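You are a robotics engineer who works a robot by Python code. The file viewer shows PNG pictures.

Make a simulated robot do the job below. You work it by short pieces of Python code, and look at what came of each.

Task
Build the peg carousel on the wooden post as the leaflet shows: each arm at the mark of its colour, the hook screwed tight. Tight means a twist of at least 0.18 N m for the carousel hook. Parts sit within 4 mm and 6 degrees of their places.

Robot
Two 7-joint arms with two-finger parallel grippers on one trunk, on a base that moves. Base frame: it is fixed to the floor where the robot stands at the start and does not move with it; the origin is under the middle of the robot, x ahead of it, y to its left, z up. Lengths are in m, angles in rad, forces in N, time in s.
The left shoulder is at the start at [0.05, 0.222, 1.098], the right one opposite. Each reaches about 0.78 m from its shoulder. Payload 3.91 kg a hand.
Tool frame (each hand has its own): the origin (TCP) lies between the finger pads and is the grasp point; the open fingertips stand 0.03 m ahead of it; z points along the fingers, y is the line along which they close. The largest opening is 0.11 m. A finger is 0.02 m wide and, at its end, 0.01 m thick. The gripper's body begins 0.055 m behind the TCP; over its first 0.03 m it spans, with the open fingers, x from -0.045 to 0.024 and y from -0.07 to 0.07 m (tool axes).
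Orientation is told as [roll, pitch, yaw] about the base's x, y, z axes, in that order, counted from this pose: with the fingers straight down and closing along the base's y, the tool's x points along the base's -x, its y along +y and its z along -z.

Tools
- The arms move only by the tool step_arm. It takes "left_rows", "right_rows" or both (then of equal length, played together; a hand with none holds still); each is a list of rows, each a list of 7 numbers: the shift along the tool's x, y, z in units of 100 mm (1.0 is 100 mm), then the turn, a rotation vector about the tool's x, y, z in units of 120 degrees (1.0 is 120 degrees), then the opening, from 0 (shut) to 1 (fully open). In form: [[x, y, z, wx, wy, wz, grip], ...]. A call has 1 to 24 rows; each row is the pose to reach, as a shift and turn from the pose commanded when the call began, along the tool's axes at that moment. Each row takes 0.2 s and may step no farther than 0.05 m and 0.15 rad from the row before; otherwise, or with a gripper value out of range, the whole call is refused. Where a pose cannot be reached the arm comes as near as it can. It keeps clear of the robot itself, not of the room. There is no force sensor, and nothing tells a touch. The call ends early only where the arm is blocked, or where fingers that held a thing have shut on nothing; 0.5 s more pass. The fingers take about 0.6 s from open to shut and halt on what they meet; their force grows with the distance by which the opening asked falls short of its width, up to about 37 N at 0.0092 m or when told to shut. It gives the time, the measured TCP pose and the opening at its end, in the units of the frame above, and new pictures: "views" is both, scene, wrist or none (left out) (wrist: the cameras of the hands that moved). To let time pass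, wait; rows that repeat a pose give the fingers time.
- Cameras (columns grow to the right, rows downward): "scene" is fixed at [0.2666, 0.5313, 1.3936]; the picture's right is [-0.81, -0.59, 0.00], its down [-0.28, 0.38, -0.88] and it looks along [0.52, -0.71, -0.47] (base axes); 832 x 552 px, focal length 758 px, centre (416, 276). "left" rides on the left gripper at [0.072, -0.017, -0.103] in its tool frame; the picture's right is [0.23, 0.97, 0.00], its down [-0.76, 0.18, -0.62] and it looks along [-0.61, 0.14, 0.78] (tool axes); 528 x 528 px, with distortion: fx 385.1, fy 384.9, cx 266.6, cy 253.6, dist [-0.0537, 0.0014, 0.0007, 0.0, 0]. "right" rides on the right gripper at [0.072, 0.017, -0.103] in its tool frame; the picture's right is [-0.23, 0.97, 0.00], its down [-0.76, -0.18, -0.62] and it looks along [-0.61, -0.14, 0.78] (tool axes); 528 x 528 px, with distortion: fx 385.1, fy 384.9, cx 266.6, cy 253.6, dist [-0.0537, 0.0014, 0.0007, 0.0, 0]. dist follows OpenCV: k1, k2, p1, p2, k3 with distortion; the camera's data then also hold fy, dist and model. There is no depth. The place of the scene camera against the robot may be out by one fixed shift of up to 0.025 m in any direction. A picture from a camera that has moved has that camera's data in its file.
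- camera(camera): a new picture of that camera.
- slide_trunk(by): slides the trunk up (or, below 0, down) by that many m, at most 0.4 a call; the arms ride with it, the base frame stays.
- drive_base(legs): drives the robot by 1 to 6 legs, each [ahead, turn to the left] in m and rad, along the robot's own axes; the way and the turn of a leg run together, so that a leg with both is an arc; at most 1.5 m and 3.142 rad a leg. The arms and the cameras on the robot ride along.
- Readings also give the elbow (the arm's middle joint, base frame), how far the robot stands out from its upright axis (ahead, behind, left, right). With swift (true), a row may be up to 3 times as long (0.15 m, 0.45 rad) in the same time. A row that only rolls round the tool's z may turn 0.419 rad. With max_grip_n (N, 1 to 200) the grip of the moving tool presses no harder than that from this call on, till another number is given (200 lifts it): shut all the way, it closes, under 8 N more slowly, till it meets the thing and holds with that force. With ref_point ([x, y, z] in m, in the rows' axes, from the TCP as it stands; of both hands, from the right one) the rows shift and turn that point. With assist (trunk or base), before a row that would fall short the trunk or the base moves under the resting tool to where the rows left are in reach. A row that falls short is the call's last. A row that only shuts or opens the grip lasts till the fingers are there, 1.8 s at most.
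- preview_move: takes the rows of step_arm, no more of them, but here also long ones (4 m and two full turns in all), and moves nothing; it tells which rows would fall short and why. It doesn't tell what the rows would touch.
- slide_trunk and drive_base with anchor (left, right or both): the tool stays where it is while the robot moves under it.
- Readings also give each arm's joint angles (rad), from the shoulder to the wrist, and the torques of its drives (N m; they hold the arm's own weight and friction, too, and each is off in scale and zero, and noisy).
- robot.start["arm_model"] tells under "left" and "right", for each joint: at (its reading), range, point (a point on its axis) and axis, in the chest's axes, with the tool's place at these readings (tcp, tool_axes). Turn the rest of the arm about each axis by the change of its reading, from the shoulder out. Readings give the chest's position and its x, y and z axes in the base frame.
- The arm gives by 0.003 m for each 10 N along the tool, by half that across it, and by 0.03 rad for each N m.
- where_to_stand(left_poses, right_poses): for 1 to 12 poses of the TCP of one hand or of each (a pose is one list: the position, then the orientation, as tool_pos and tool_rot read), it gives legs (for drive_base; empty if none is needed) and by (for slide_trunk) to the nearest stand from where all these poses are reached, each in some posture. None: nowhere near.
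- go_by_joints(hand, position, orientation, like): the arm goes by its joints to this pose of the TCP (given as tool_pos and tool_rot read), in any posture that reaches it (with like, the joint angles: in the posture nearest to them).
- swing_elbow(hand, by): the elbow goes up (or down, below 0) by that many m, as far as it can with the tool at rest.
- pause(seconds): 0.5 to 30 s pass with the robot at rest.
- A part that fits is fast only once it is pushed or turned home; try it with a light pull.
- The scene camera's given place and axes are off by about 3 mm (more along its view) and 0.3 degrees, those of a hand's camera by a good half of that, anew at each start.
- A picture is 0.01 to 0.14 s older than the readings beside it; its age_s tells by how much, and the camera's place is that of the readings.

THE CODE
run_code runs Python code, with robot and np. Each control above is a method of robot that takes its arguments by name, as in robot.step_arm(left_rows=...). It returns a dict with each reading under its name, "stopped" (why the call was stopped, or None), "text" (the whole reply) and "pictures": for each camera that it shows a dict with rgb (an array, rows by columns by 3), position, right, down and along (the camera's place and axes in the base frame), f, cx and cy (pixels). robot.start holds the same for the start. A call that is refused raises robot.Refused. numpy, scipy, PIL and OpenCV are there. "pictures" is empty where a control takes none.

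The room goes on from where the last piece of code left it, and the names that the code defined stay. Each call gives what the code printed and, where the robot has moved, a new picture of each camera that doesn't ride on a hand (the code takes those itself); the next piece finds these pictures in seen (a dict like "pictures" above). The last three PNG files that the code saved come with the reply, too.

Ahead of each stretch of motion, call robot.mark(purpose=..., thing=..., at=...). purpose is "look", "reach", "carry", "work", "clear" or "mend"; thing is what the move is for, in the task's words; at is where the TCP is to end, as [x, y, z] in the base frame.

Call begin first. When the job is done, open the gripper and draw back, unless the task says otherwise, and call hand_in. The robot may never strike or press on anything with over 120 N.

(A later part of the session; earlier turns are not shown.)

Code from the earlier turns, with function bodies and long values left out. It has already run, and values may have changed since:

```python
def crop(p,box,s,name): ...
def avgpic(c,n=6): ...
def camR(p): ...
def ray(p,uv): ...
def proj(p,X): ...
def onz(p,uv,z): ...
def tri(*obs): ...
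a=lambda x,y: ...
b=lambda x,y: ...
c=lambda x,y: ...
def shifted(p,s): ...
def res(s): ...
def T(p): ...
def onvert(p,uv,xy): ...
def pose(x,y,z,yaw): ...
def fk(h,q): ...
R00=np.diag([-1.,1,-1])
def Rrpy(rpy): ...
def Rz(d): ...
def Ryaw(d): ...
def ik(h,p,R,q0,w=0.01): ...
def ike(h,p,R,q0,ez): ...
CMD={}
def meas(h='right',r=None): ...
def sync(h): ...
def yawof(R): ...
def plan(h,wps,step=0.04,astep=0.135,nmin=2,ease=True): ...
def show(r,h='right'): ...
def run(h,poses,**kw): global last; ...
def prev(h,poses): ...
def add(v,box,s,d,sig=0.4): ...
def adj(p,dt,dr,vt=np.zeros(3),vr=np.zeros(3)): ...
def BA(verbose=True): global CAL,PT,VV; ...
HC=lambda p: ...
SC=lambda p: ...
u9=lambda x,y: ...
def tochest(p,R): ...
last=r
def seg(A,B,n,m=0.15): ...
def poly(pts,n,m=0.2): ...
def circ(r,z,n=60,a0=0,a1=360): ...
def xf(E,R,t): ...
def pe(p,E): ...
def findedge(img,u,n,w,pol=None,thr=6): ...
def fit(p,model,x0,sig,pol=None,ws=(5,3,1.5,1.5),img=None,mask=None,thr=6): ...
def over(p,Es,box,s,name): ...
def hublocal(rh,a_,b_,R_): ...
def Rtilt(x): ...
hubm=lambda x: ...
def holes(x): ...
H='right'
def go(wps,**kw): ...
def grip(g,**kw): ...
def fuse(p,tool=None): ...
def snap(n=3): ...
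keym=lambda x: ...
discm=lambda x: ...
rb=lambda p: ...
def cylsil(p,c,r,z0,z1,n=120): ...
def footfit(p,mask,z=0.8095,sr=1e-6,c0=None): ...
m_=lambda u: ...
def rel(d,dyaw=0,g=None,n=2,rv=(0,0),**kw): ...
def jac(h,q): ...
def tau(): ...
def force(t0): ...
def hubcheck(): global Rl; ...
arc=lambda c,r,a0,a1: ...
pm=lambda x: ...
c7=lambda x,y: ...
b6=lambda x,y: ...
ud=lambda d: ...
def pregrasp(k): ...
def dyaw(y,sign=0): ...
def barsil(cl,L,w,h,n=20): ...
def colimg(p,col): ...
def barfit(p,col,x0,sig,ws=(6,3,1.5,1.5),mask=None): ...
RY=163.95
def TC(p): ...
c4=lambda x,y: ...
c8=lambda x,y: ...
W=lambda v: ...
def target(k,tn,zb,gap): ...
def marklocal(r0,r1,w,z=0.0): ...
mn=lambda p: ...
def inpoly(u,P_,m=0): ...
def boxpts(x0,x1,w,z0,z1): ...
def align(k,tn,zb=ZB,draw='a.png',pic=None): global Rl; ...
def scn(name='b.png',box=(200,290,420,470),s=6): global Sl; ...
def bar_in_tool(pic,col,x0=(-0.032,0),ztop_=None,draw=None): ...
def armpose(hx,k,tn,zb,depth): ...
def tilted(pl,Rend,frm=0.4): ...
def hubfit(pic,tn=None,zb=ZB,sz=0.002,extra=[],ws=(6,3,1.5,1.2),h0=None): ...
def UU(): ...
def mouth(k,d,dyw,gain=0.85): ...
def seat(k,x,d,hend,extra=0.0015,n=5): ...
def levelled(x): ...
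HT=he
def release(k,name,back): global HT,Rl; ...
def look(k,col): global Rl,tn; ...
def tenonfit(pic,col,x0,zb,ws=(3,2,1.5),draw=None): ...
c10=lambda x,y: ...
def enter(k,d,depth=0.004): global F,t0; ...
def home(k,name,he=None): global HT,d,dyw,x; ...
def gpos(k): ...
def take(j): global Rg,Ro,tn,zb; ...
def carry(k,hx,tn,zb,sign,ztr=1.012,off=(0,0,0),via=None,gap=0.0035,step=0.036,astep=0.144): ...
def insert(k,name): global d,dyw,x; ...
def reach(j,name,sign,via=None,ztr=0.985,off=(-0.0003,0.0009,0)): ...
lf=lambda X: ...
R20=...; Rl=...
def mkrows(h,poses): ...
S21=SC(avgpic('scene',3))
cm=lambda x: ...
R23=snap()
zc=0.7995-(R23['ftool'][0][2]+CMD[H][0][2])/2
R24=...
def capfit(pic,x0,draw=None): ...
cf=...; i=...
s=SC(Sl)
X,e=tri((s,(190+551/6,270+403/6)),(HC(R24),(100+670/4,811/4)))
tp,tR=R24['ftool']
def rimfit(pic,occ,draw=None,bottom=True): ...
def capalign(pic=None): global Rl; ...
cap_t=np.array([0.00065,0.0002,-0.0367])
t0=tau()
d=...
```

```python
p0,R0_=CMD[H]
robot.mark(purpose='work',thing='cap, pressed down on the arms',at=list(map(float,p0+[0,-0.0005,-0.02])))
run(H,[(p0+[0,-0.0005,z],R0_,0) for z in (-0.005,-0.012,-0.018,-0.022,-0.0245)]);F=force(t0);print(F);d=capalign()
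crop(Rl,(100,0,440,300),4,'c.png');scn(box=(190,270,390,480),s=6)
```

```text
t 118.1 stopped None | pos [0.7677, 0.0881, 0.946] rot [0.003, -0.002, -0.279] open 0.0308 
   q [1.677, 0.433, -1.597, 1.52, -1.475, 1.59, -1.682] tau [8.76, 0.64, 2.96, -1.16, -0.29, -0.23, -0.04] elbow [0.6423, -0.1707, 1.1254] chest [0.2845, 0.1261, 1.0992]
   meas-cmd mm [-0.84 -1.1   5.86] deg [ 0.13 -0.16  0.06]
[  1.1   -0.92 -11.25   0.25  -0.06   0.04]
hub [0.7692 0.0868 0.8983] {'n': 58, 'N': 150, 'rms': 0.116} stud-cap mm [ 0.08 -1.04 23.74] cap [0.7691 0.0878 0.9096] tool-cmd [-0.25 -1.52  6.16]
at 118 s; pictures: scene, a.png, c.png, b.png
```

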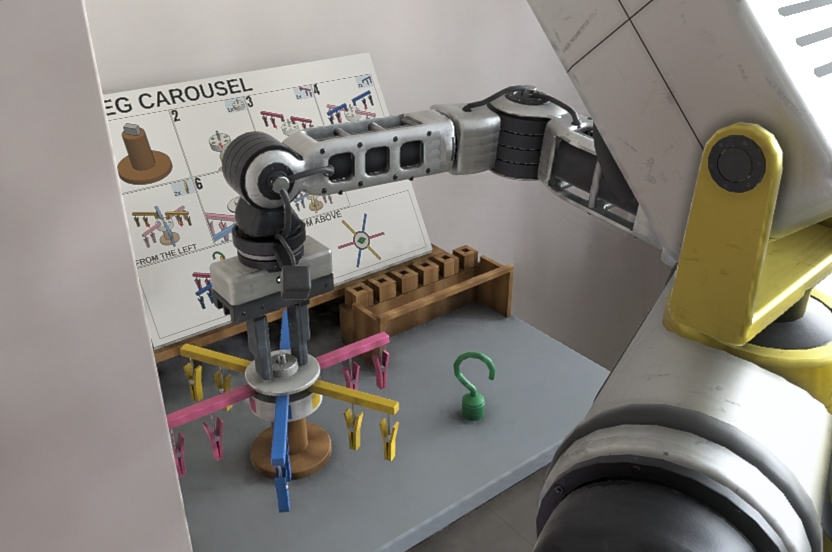

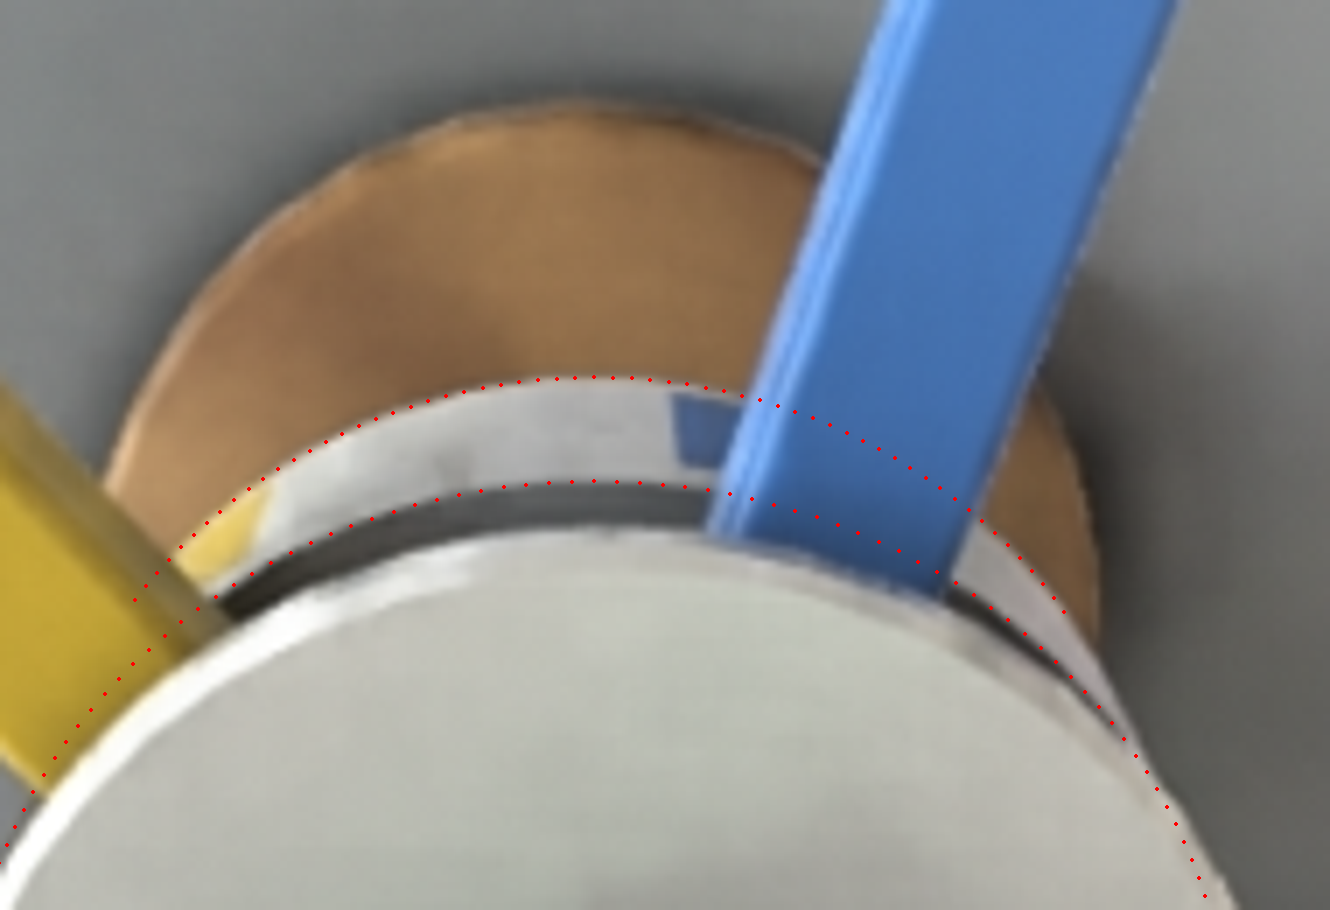

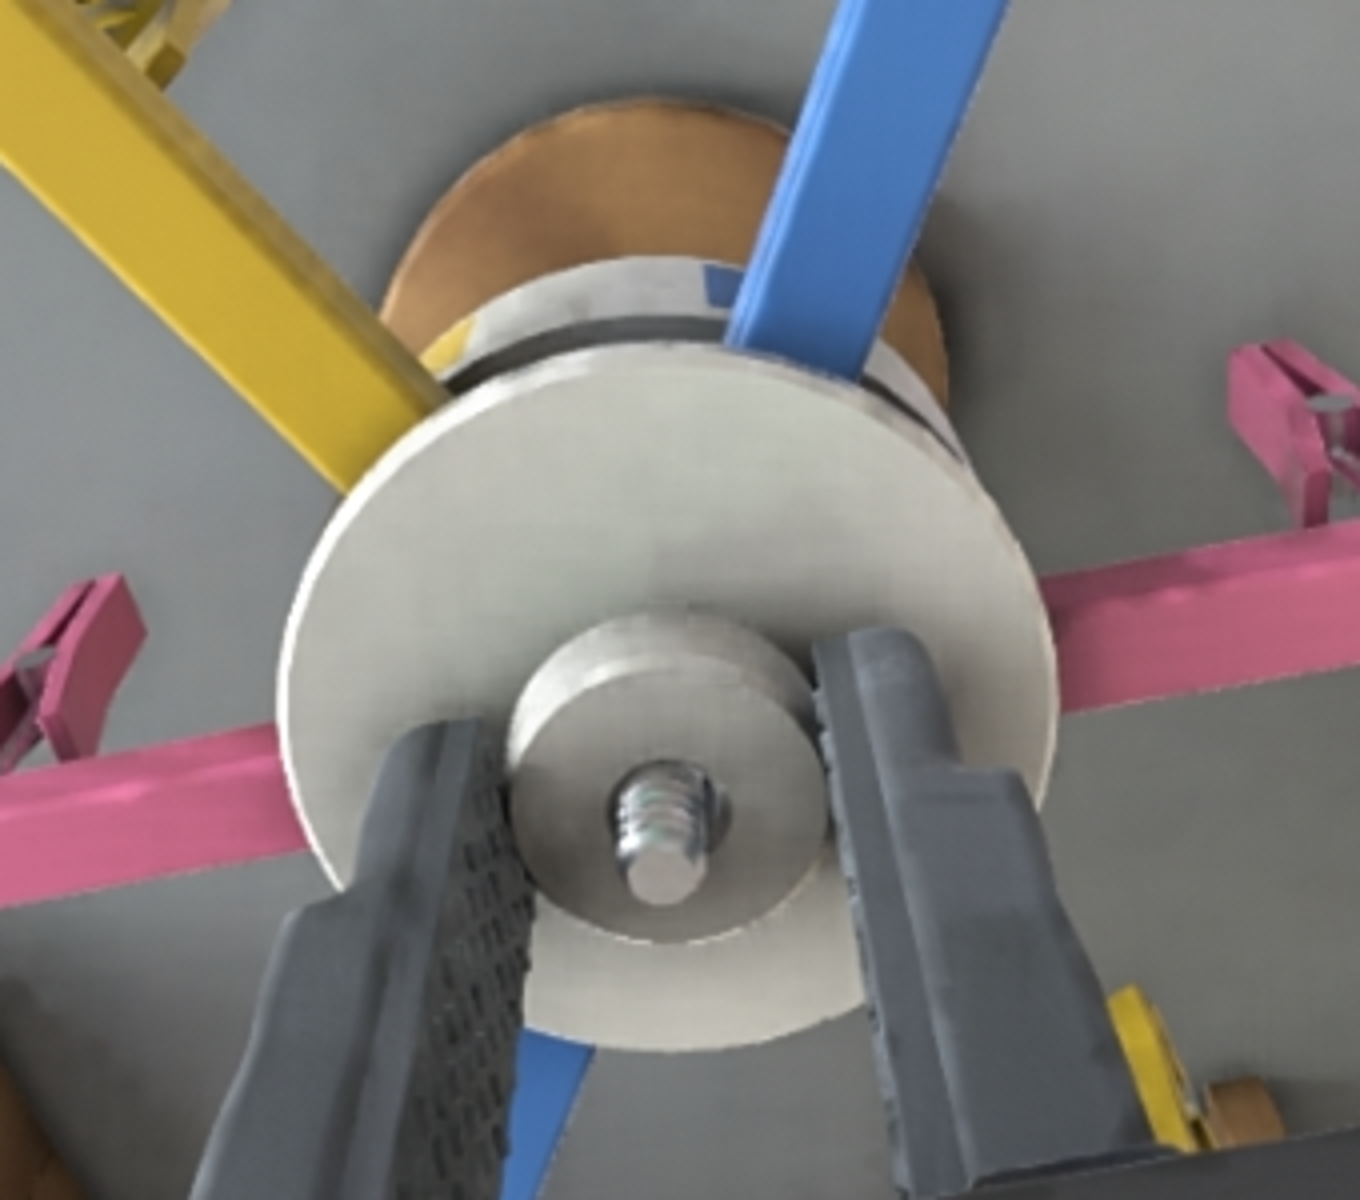

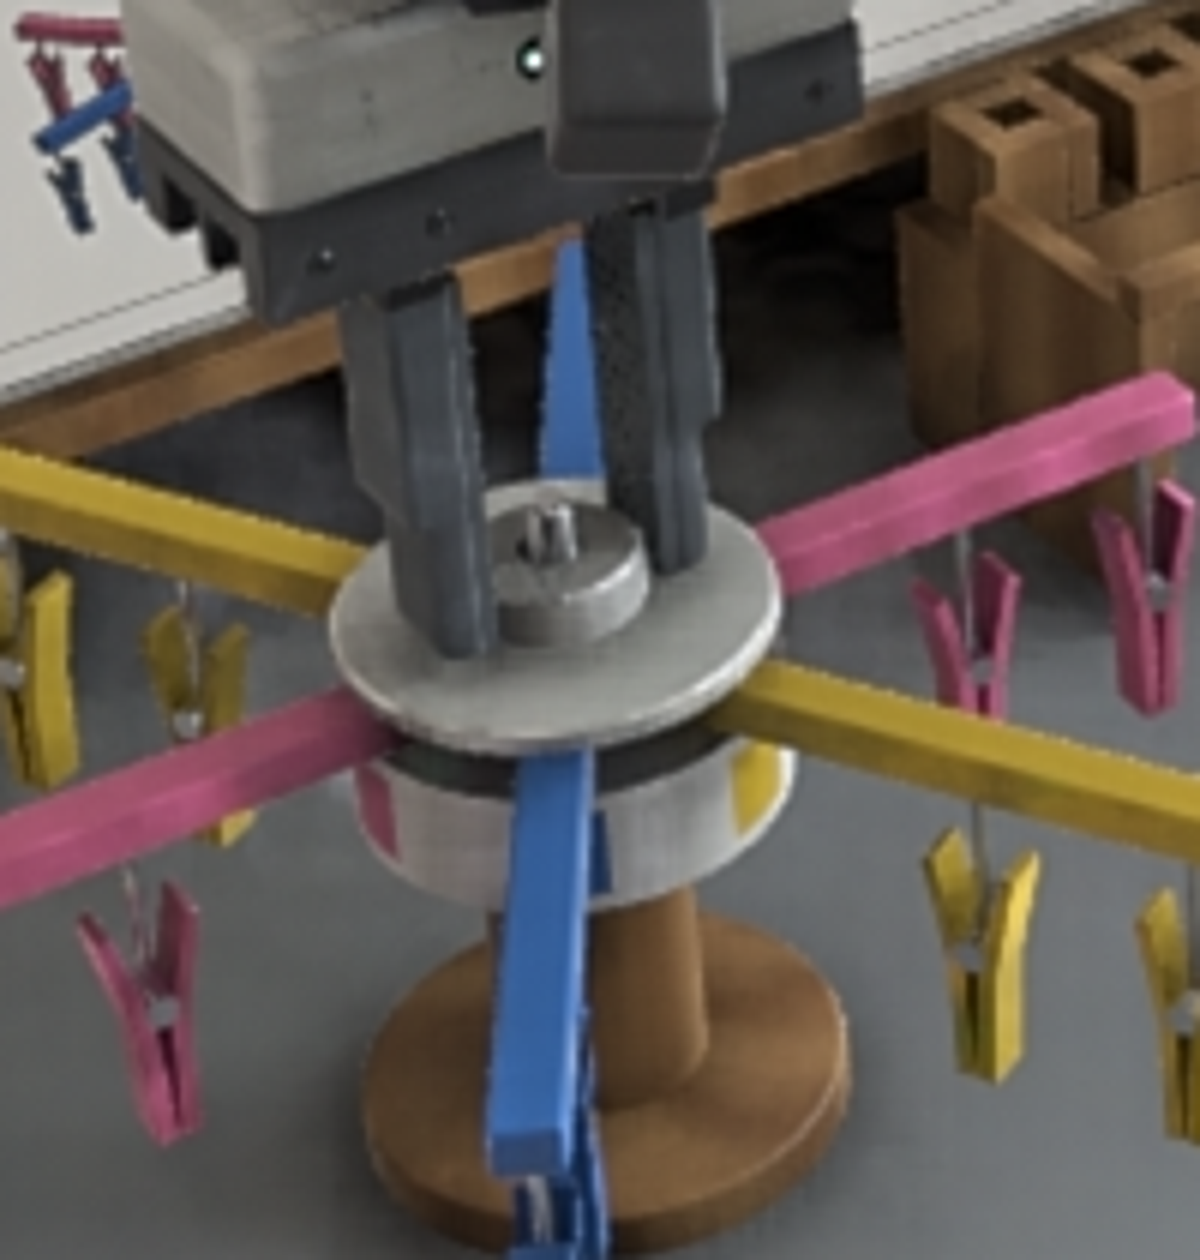

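```python
p0,R0_=CMD[H];p1=p0+[0,-0.0005,0.0055]
robot.mark(purpose='clear',thing='cap',at=list(map(float,p1+[0,0,0.03])))
run(H,[(p1,R0_,0.05),(p1,R0_,0.45)]);R25=snap();crop(R25,(200,140,335,255),10,'a.png')
hk,e=tri((S21,(410+760/12,320+975/12)),(VV['R2'],(130+1240/7,62/7)));print(hk,e)
X,e=tri((S21,(410+558/12,320+560/12)),(VV['R2'],(130+1345/7,272/7)));print(X,e,X-hk,np.degrees(np.arctan2(*(X-hk)[1::-1])))
X2,e=tri((S21,(410+558/12,320+560/12)),(HC(R20),(372/2.4,775/2.4)));print(X2,e,np.degrees(np.arctan2(*(X2-hk)[1::-1])))
HY=np.degrees(np.arctan2(*(X-hk)[1::-1]));n_=ud(HY+90)
for u in [(558,560),(620,450),(735,415),(850,430),(940,490),(990,610),(978,705),(760,915),(760,850),(585,670)]:
    o,d_=ray(S21,(410+u[0]/12,320+u[1]/12));Y=o+d_*((hk-o)@n_)/(d_@n_);print(u,round((Y-hk)@ud(HY),4),round(Y[2],4))
print('radius',np.linalg.norm(onvert(S21,(410+620/12,320+1060/12),hk)-onvert(S21,(410+893/12,320+1060/12),hk))/2)
fr=hk+0.0135*ud(np.degrees(np.arctan2(*(S21['position']-hk)[1::-1])))
for v in (1207,1058,1030): print(onvert(S21,(410+755/12,320+v/12),fr))
crop(R20,(135,260,205,340),10,'b.png')
```

```text
t 118.8 stopped None | pos [0.7694, 0.0893, 0.945] rot [0.003, 0.0, -0.279] open 0.05 
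   q [1.676, 0.436, -1.597, 1.522, -1.475, 1.59, -1.682] tau [13.6, 0.51, 6.03, -0.8, -0.08, -0.03, 0.03] elbow [0.641, -0.1711, 1.1277] chest [0.2837, 0.1256, 1.0979]
   meas-cmd mm [ 0.86  0.6  -0.64] deg [ 0.17 -0.05  0.06]
[ 0.64   -0.0917  0.8184] [0.0002, 0.0002]
[ 0.6602 -0.0839  0.8647] [0.0003, 0.0003] [0.0202 0.0078 0.0463] 21.20394507805568
[ 0.6592 -0.0825  0.866 ] [0.0005, 0.0005] 25.56324220072028
(558, 560) 0.0219 0.8647
(620, 450) 0.0161 0.8787
(735, 415) 0.005 0.8847
(850, 430) -0.0063 0.8849
(940, 490) -0.0153 0.8795
(990, 610) -0.0208 0.8665
(978, 705) -0.0201 0.8551
(760, 915) 0.0004 0.8258
(760, 850) 0.0007 0.8337
(585, 670) 0.0189 0.8521
radius 0.013678428688294289
[ 0.6329 -0.0802  0.8   ]
[ 0.6334 -0.0799  0.8185]
[ 0.6335 -0.0799  0.822 ]
at 119 s; pictures: scene, a.png, b.png
```

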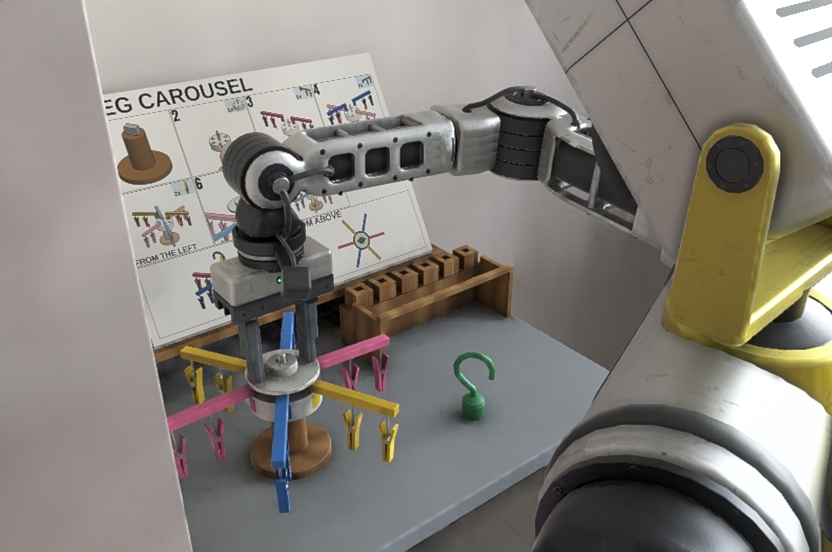

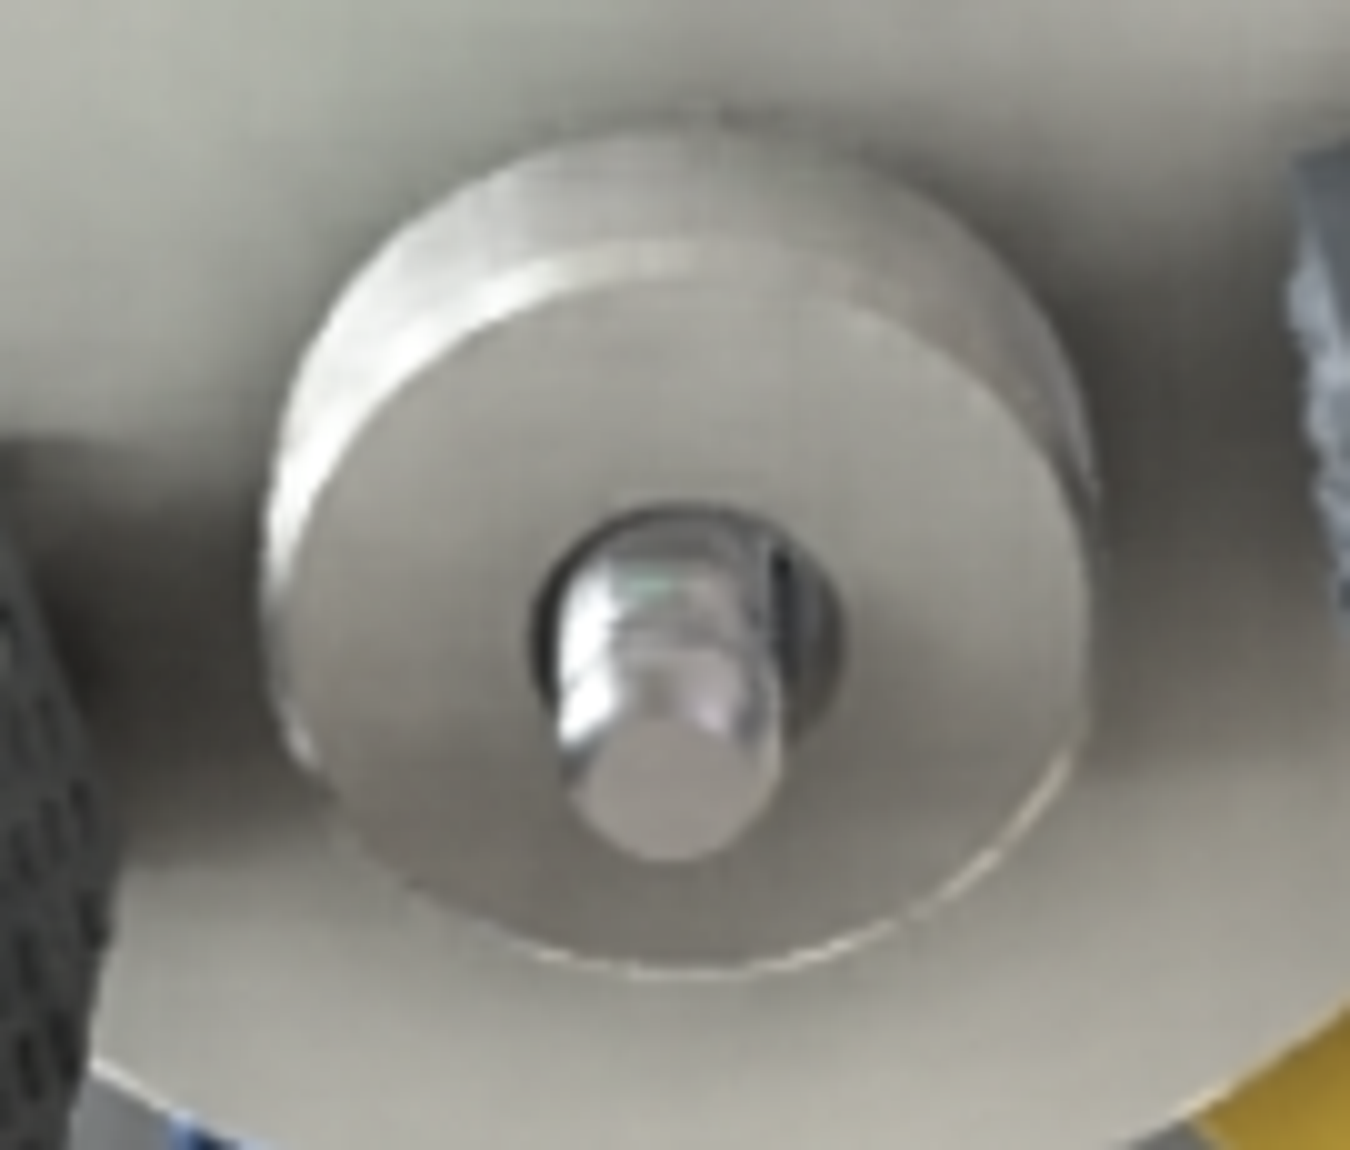

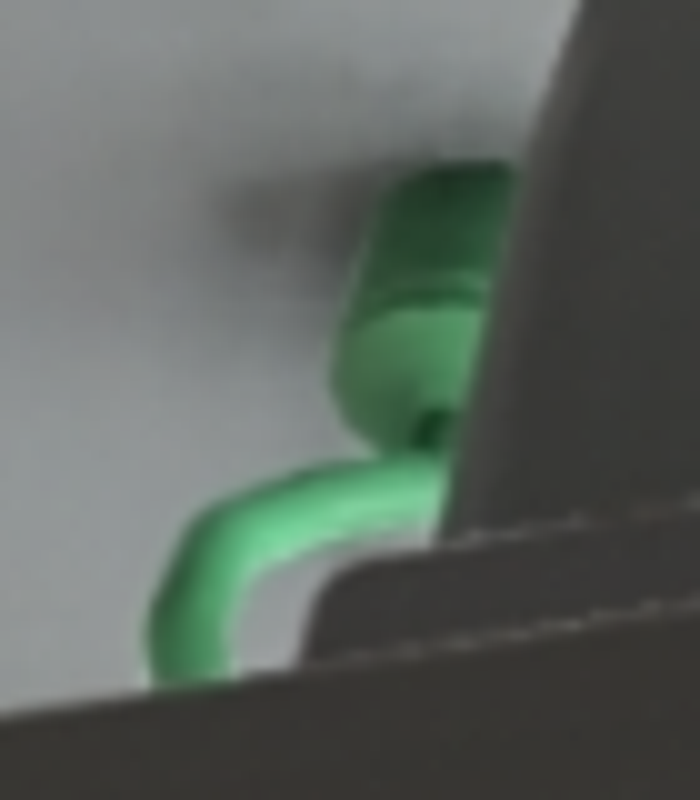

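```python
g=np.array([0.6402,-0.0913,0.932]);p0=CMD[H][0];dy=dyaw(22)
robot.mark(purpose='reach',thing='carousel hook',at=[0.640,-0.0917,0.839])
pl=plan(H,[(np.r_[p0[:2],0.972],0,0.45),([0.73,0.03,0.982],dy*0.35,0.46),([0.648,-0.08,0.955],dy*0.95,0.46),(g,dy,0.46)],step=0.034)
r=prev(H,pl+[(np.r_[g[:2],0.839],pl[-1][1],0.46)])
if 'every row is in reach' in r:
    run(H,pl);R26=snap();crop(R26,(150,20,400,280),5,'a.png');scn(box=(400,280,550,430),s=7)
```

```text
10 every row is in reach
t 121.2 stopped None | pos [0.6394, -0.0896, 0.9332] rot [-0.001, 0.004, 0.383] open 0.05 
   q [1.651, 1.194, -1.56, 2.258, -1.492, 1.618, -2.361] tau [8.12, -0.61, 5.3, -1.15, 0.05, 0.15, 0.05] elbow [0.5078, -0.3494, 1.1082] chest [0.2837, 0.1256, 1.0975]
   meas-cmd mm [-0.8  1.7  1.2] deg [-0.14  0.19 -0.06]
at 121 s; pictures: scene, a.png, b.png
```

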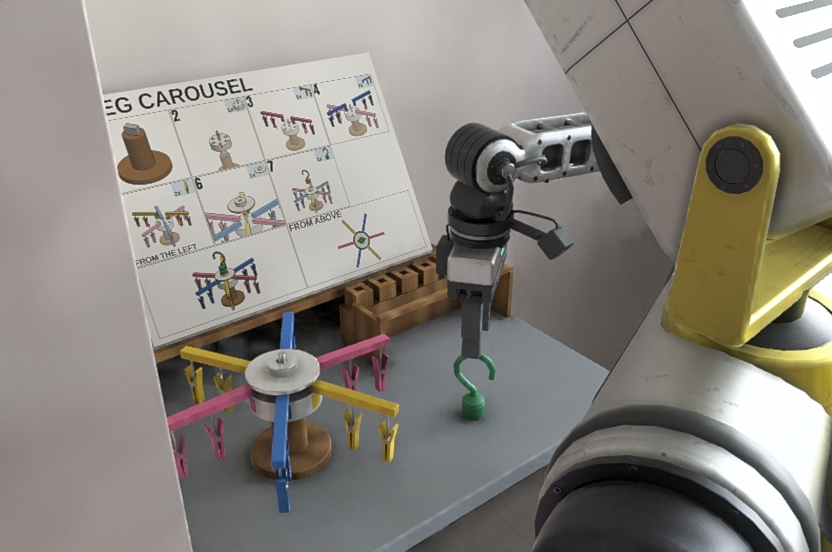

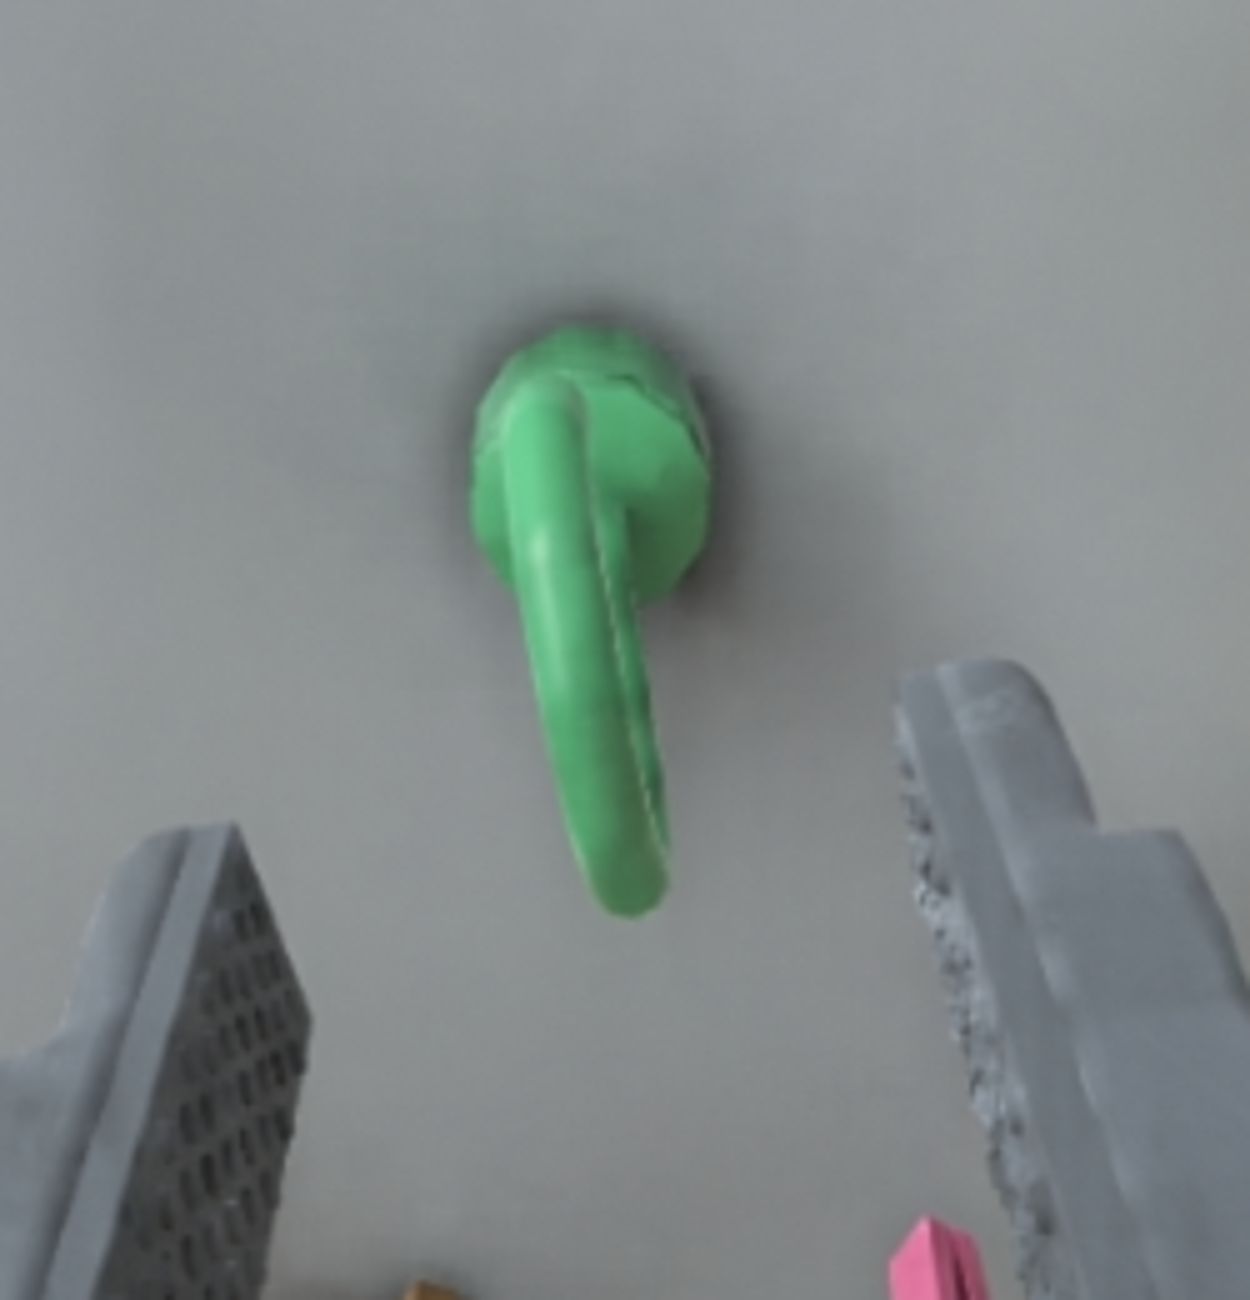

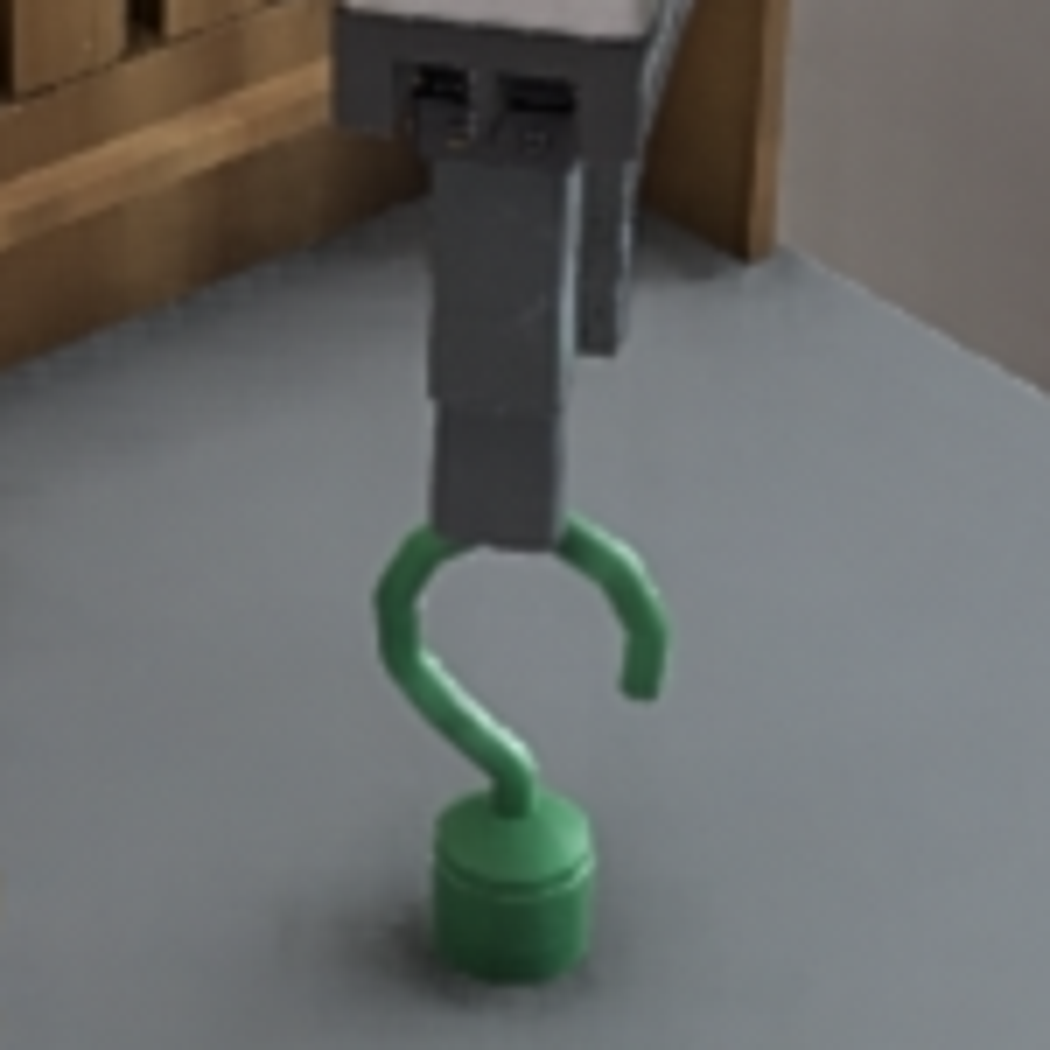

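```python
def grn(p):
    I=p['rgb'].astype(float);return (I[...,1]-(I[...,0]+I[...,2])/2)/(I.mean(-1)+30)*250
def nutmodel(p,c0):
    a0=np.degrees(np.arctan2(*(p['position']-c0)[1::-1]))
    return lambda x:xf(np.vstack([circ(x[3],0.0003,36,a0-70,a0+70),circ(x[3],0.0185,8,a0+78,a0+100),circ(x[3],0.0185,8,a0-100,a0-78)]),np.eye(3),x[:3])
p=HC(R26);c0=np.r_[hk[:2],0.7997];m=nutmodel(p,c0)
xn,i=fit(p,m,np.r_[c0,0.0135],[.003,.003,1e-6,.0005],-np.ones(52),img=grn(p),ws=(4,2,1.5));print(xn,i);over(p,[m(xn)],(220,60,320,160),9,'a.png')
A=onz(p,(150+545/5,20+412/5),0.858);B=onz(p,(150+628/5,20+878/5),0.8755);print(A-xn[:3],B-xn[:3],np.degrees(np.arctan2(*(B-A)[1::-1])))
dd=xn[:3]-R26['ftool'][0];print(dd,R26['ftool'][0]-CMD[H][0])
g=np.r_[(CMD[H][0]+dd*0.8)[:2],0.8392]
t0=tau();go([(g,0,0.40)],step=0.03)
R27=snap();crop(R27,(150,90,400,350),5,'c.png');scn(box=(400,280,550,430),s=7);print(R27['ftool'][0])
```

```text
[ 0.6403 -0.0904  0.7997  0.0138] {'n': 49, 'N': 52, 'rms': 0.13}
[-0.0205 -0.0073  0.0583] [0.0166 0.0061 0.0758] 19.970912850233315
[ 0.0004  0.0007 -0.134 ] [-0.0002  0.0002  0.0017]
t 122.6 stopped None | pos [0.642, -0.0915, 0.839] rot [-0.001, 0.004, 0.383] open 0.0437 
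   q [1.456, 1.175, -1.712, 2.224, -1.754, 1.405, -2.358] tau [7.54, 0.64, 4.98, 0.42, -0.07, -0.02, 0.02] elbow [0.5117, -0.3451, 1.0814] chest [0.2846, 0.1262, 1.0985]
   meas-cmd mm [ 1.51 -0.79 -0.2 ] deg [-0.14  0.19 -0.06]
[ 0.6419 -0.0917  0.8397]
at 123 s; pictures: scene, a.png, c.png, b.png
```

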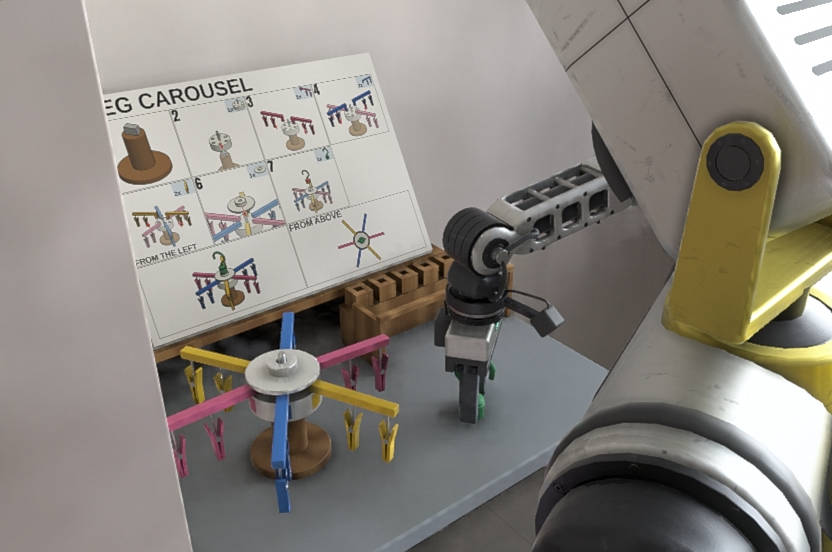

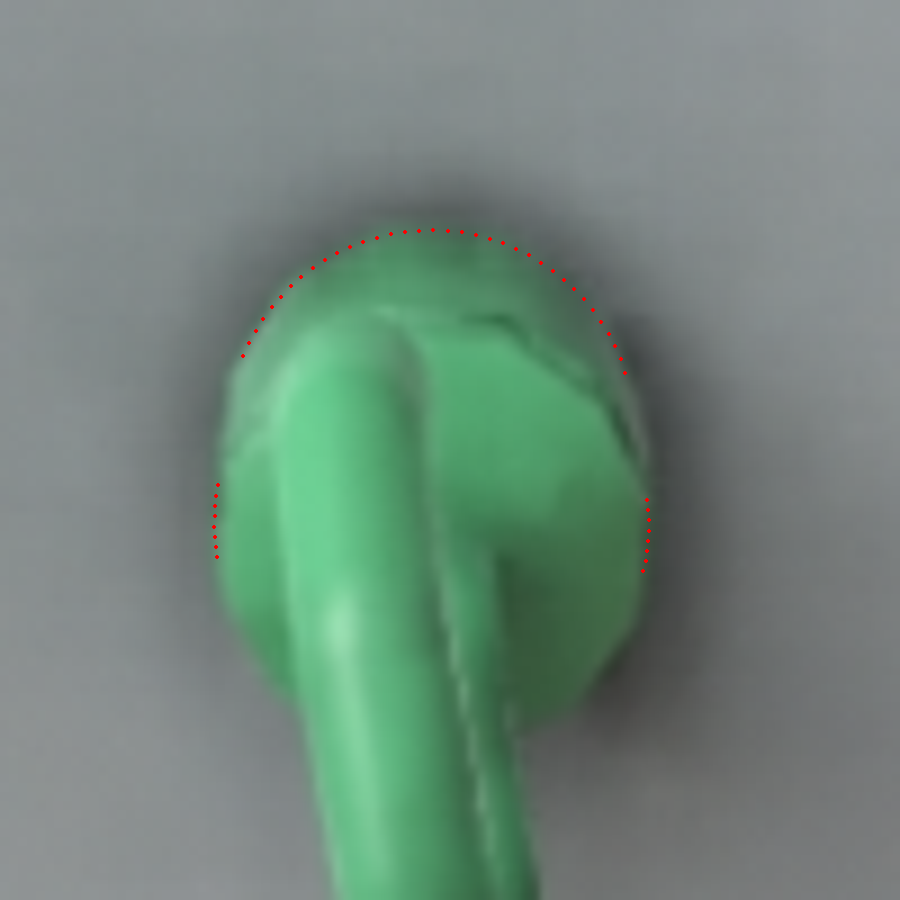

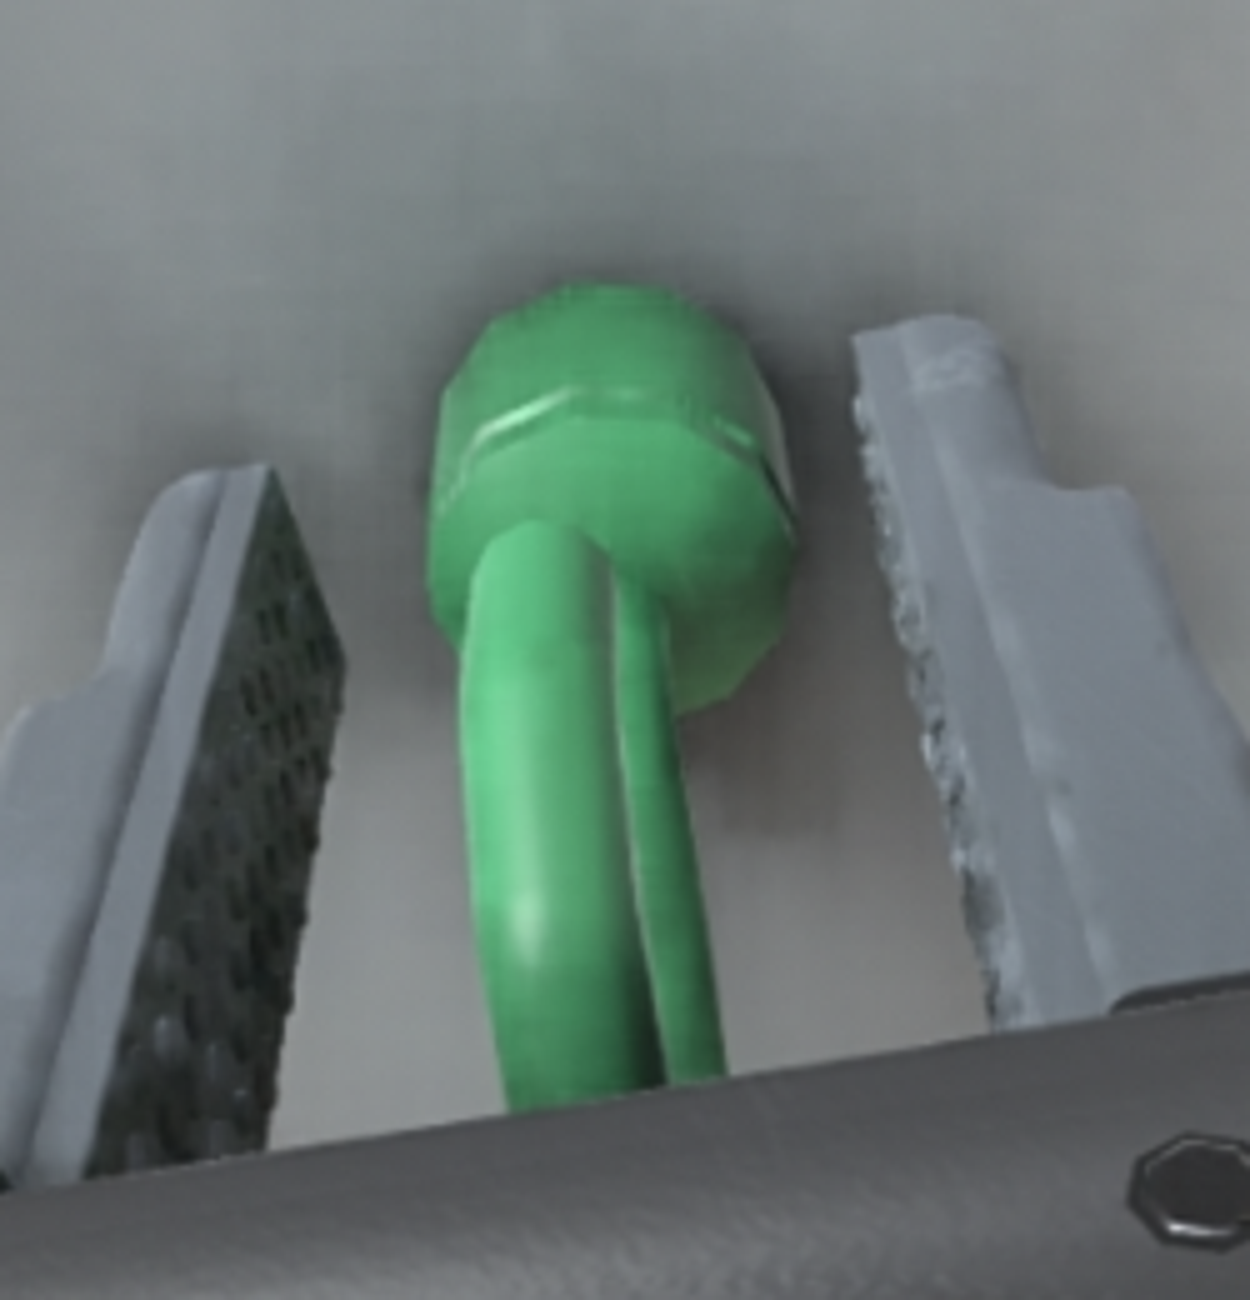

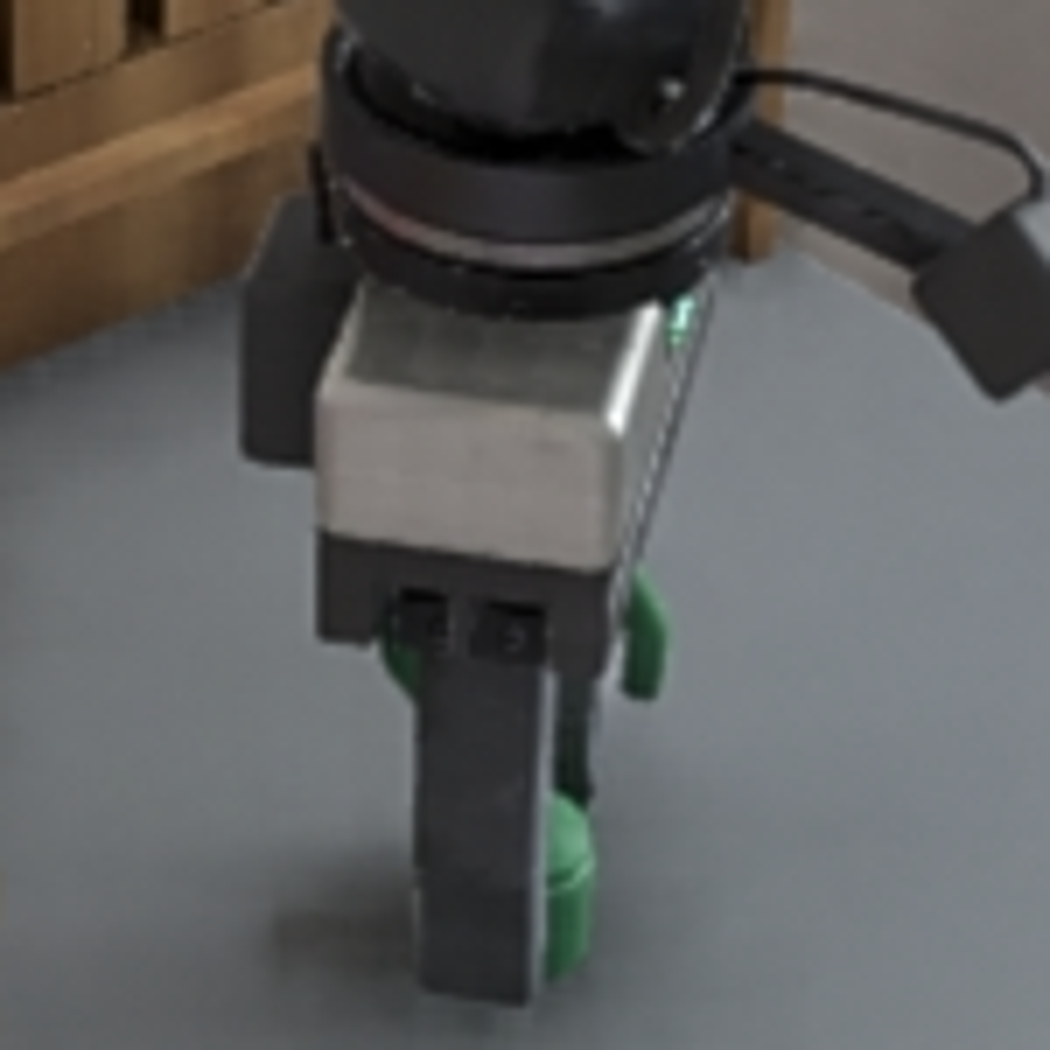

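```python
grip(0,max_grip_n=20);R28=snap()
zn=0.7997-(R27['ftool'][0][2]+R28['ftool'][0][2]+CMD[H][0][2]+0.0004)/3;print(zn)
def nut_in_tool(pic,x0=(0,0),z=None,draw=None,sz=1e-6):
    p=TC(pic);c0=np.array([x0[0],x0[1],zn if z is None else z]);a0=166.9
    m=lambda x:xf(np.vstack([circ(x[3],0.0003,40,a0-72,a0+72),circ(x[3]-0.0003,0.0215,10,5,55)]),np.eye(3),x[:3])
    x,i=fit(p,m,np.r_[c0,0.0137],[.003,.003,sz,.0002],-np.ones(50),img=grn(p),ws=(6,3,1.5))
    if draw: over(p,[m(x)],(210,120,330,250),9,draw)
    return x,i
print(nut_in_tool(R27));nt,i=nut_in_tool(R28,draw='a.png');print(nt*1000,i)
crop(R28,(150,90,400,350),4,'c.png')
```

```text
t 123.5 stopped None | pos [0.6422, -0.0914, 0.8389] rot [0.001, 0.004, 0.383] open 0.0273 
   q [1.456, 1.175, -1.71, 2.224, -1.754, 1.405, -2.36] tau [7.68, 0.7, 5.15, 0.33, 0.04, 0.02, -0.04] elbow [0.5117, -0.3451, 1.0814] chest [0.2847, 0.1262, 1.0984]
   meas-cmd mm [ 1.71 -0.69 -0.3 ] deg [-0.03  0.23 -0.06]
-0.03991645862898052
(array([-0.0001,  0.0021, -0.0399,  0.0139]), {'n': 47, 'N': 50, 'rms': 0.225})
[ -0.32    -0.0846 -39.9165  13.8681] {'n': 45, 'N': 50, 'rms': 0.246}
at 124 s; pictures: scene, a.png, c.png
```

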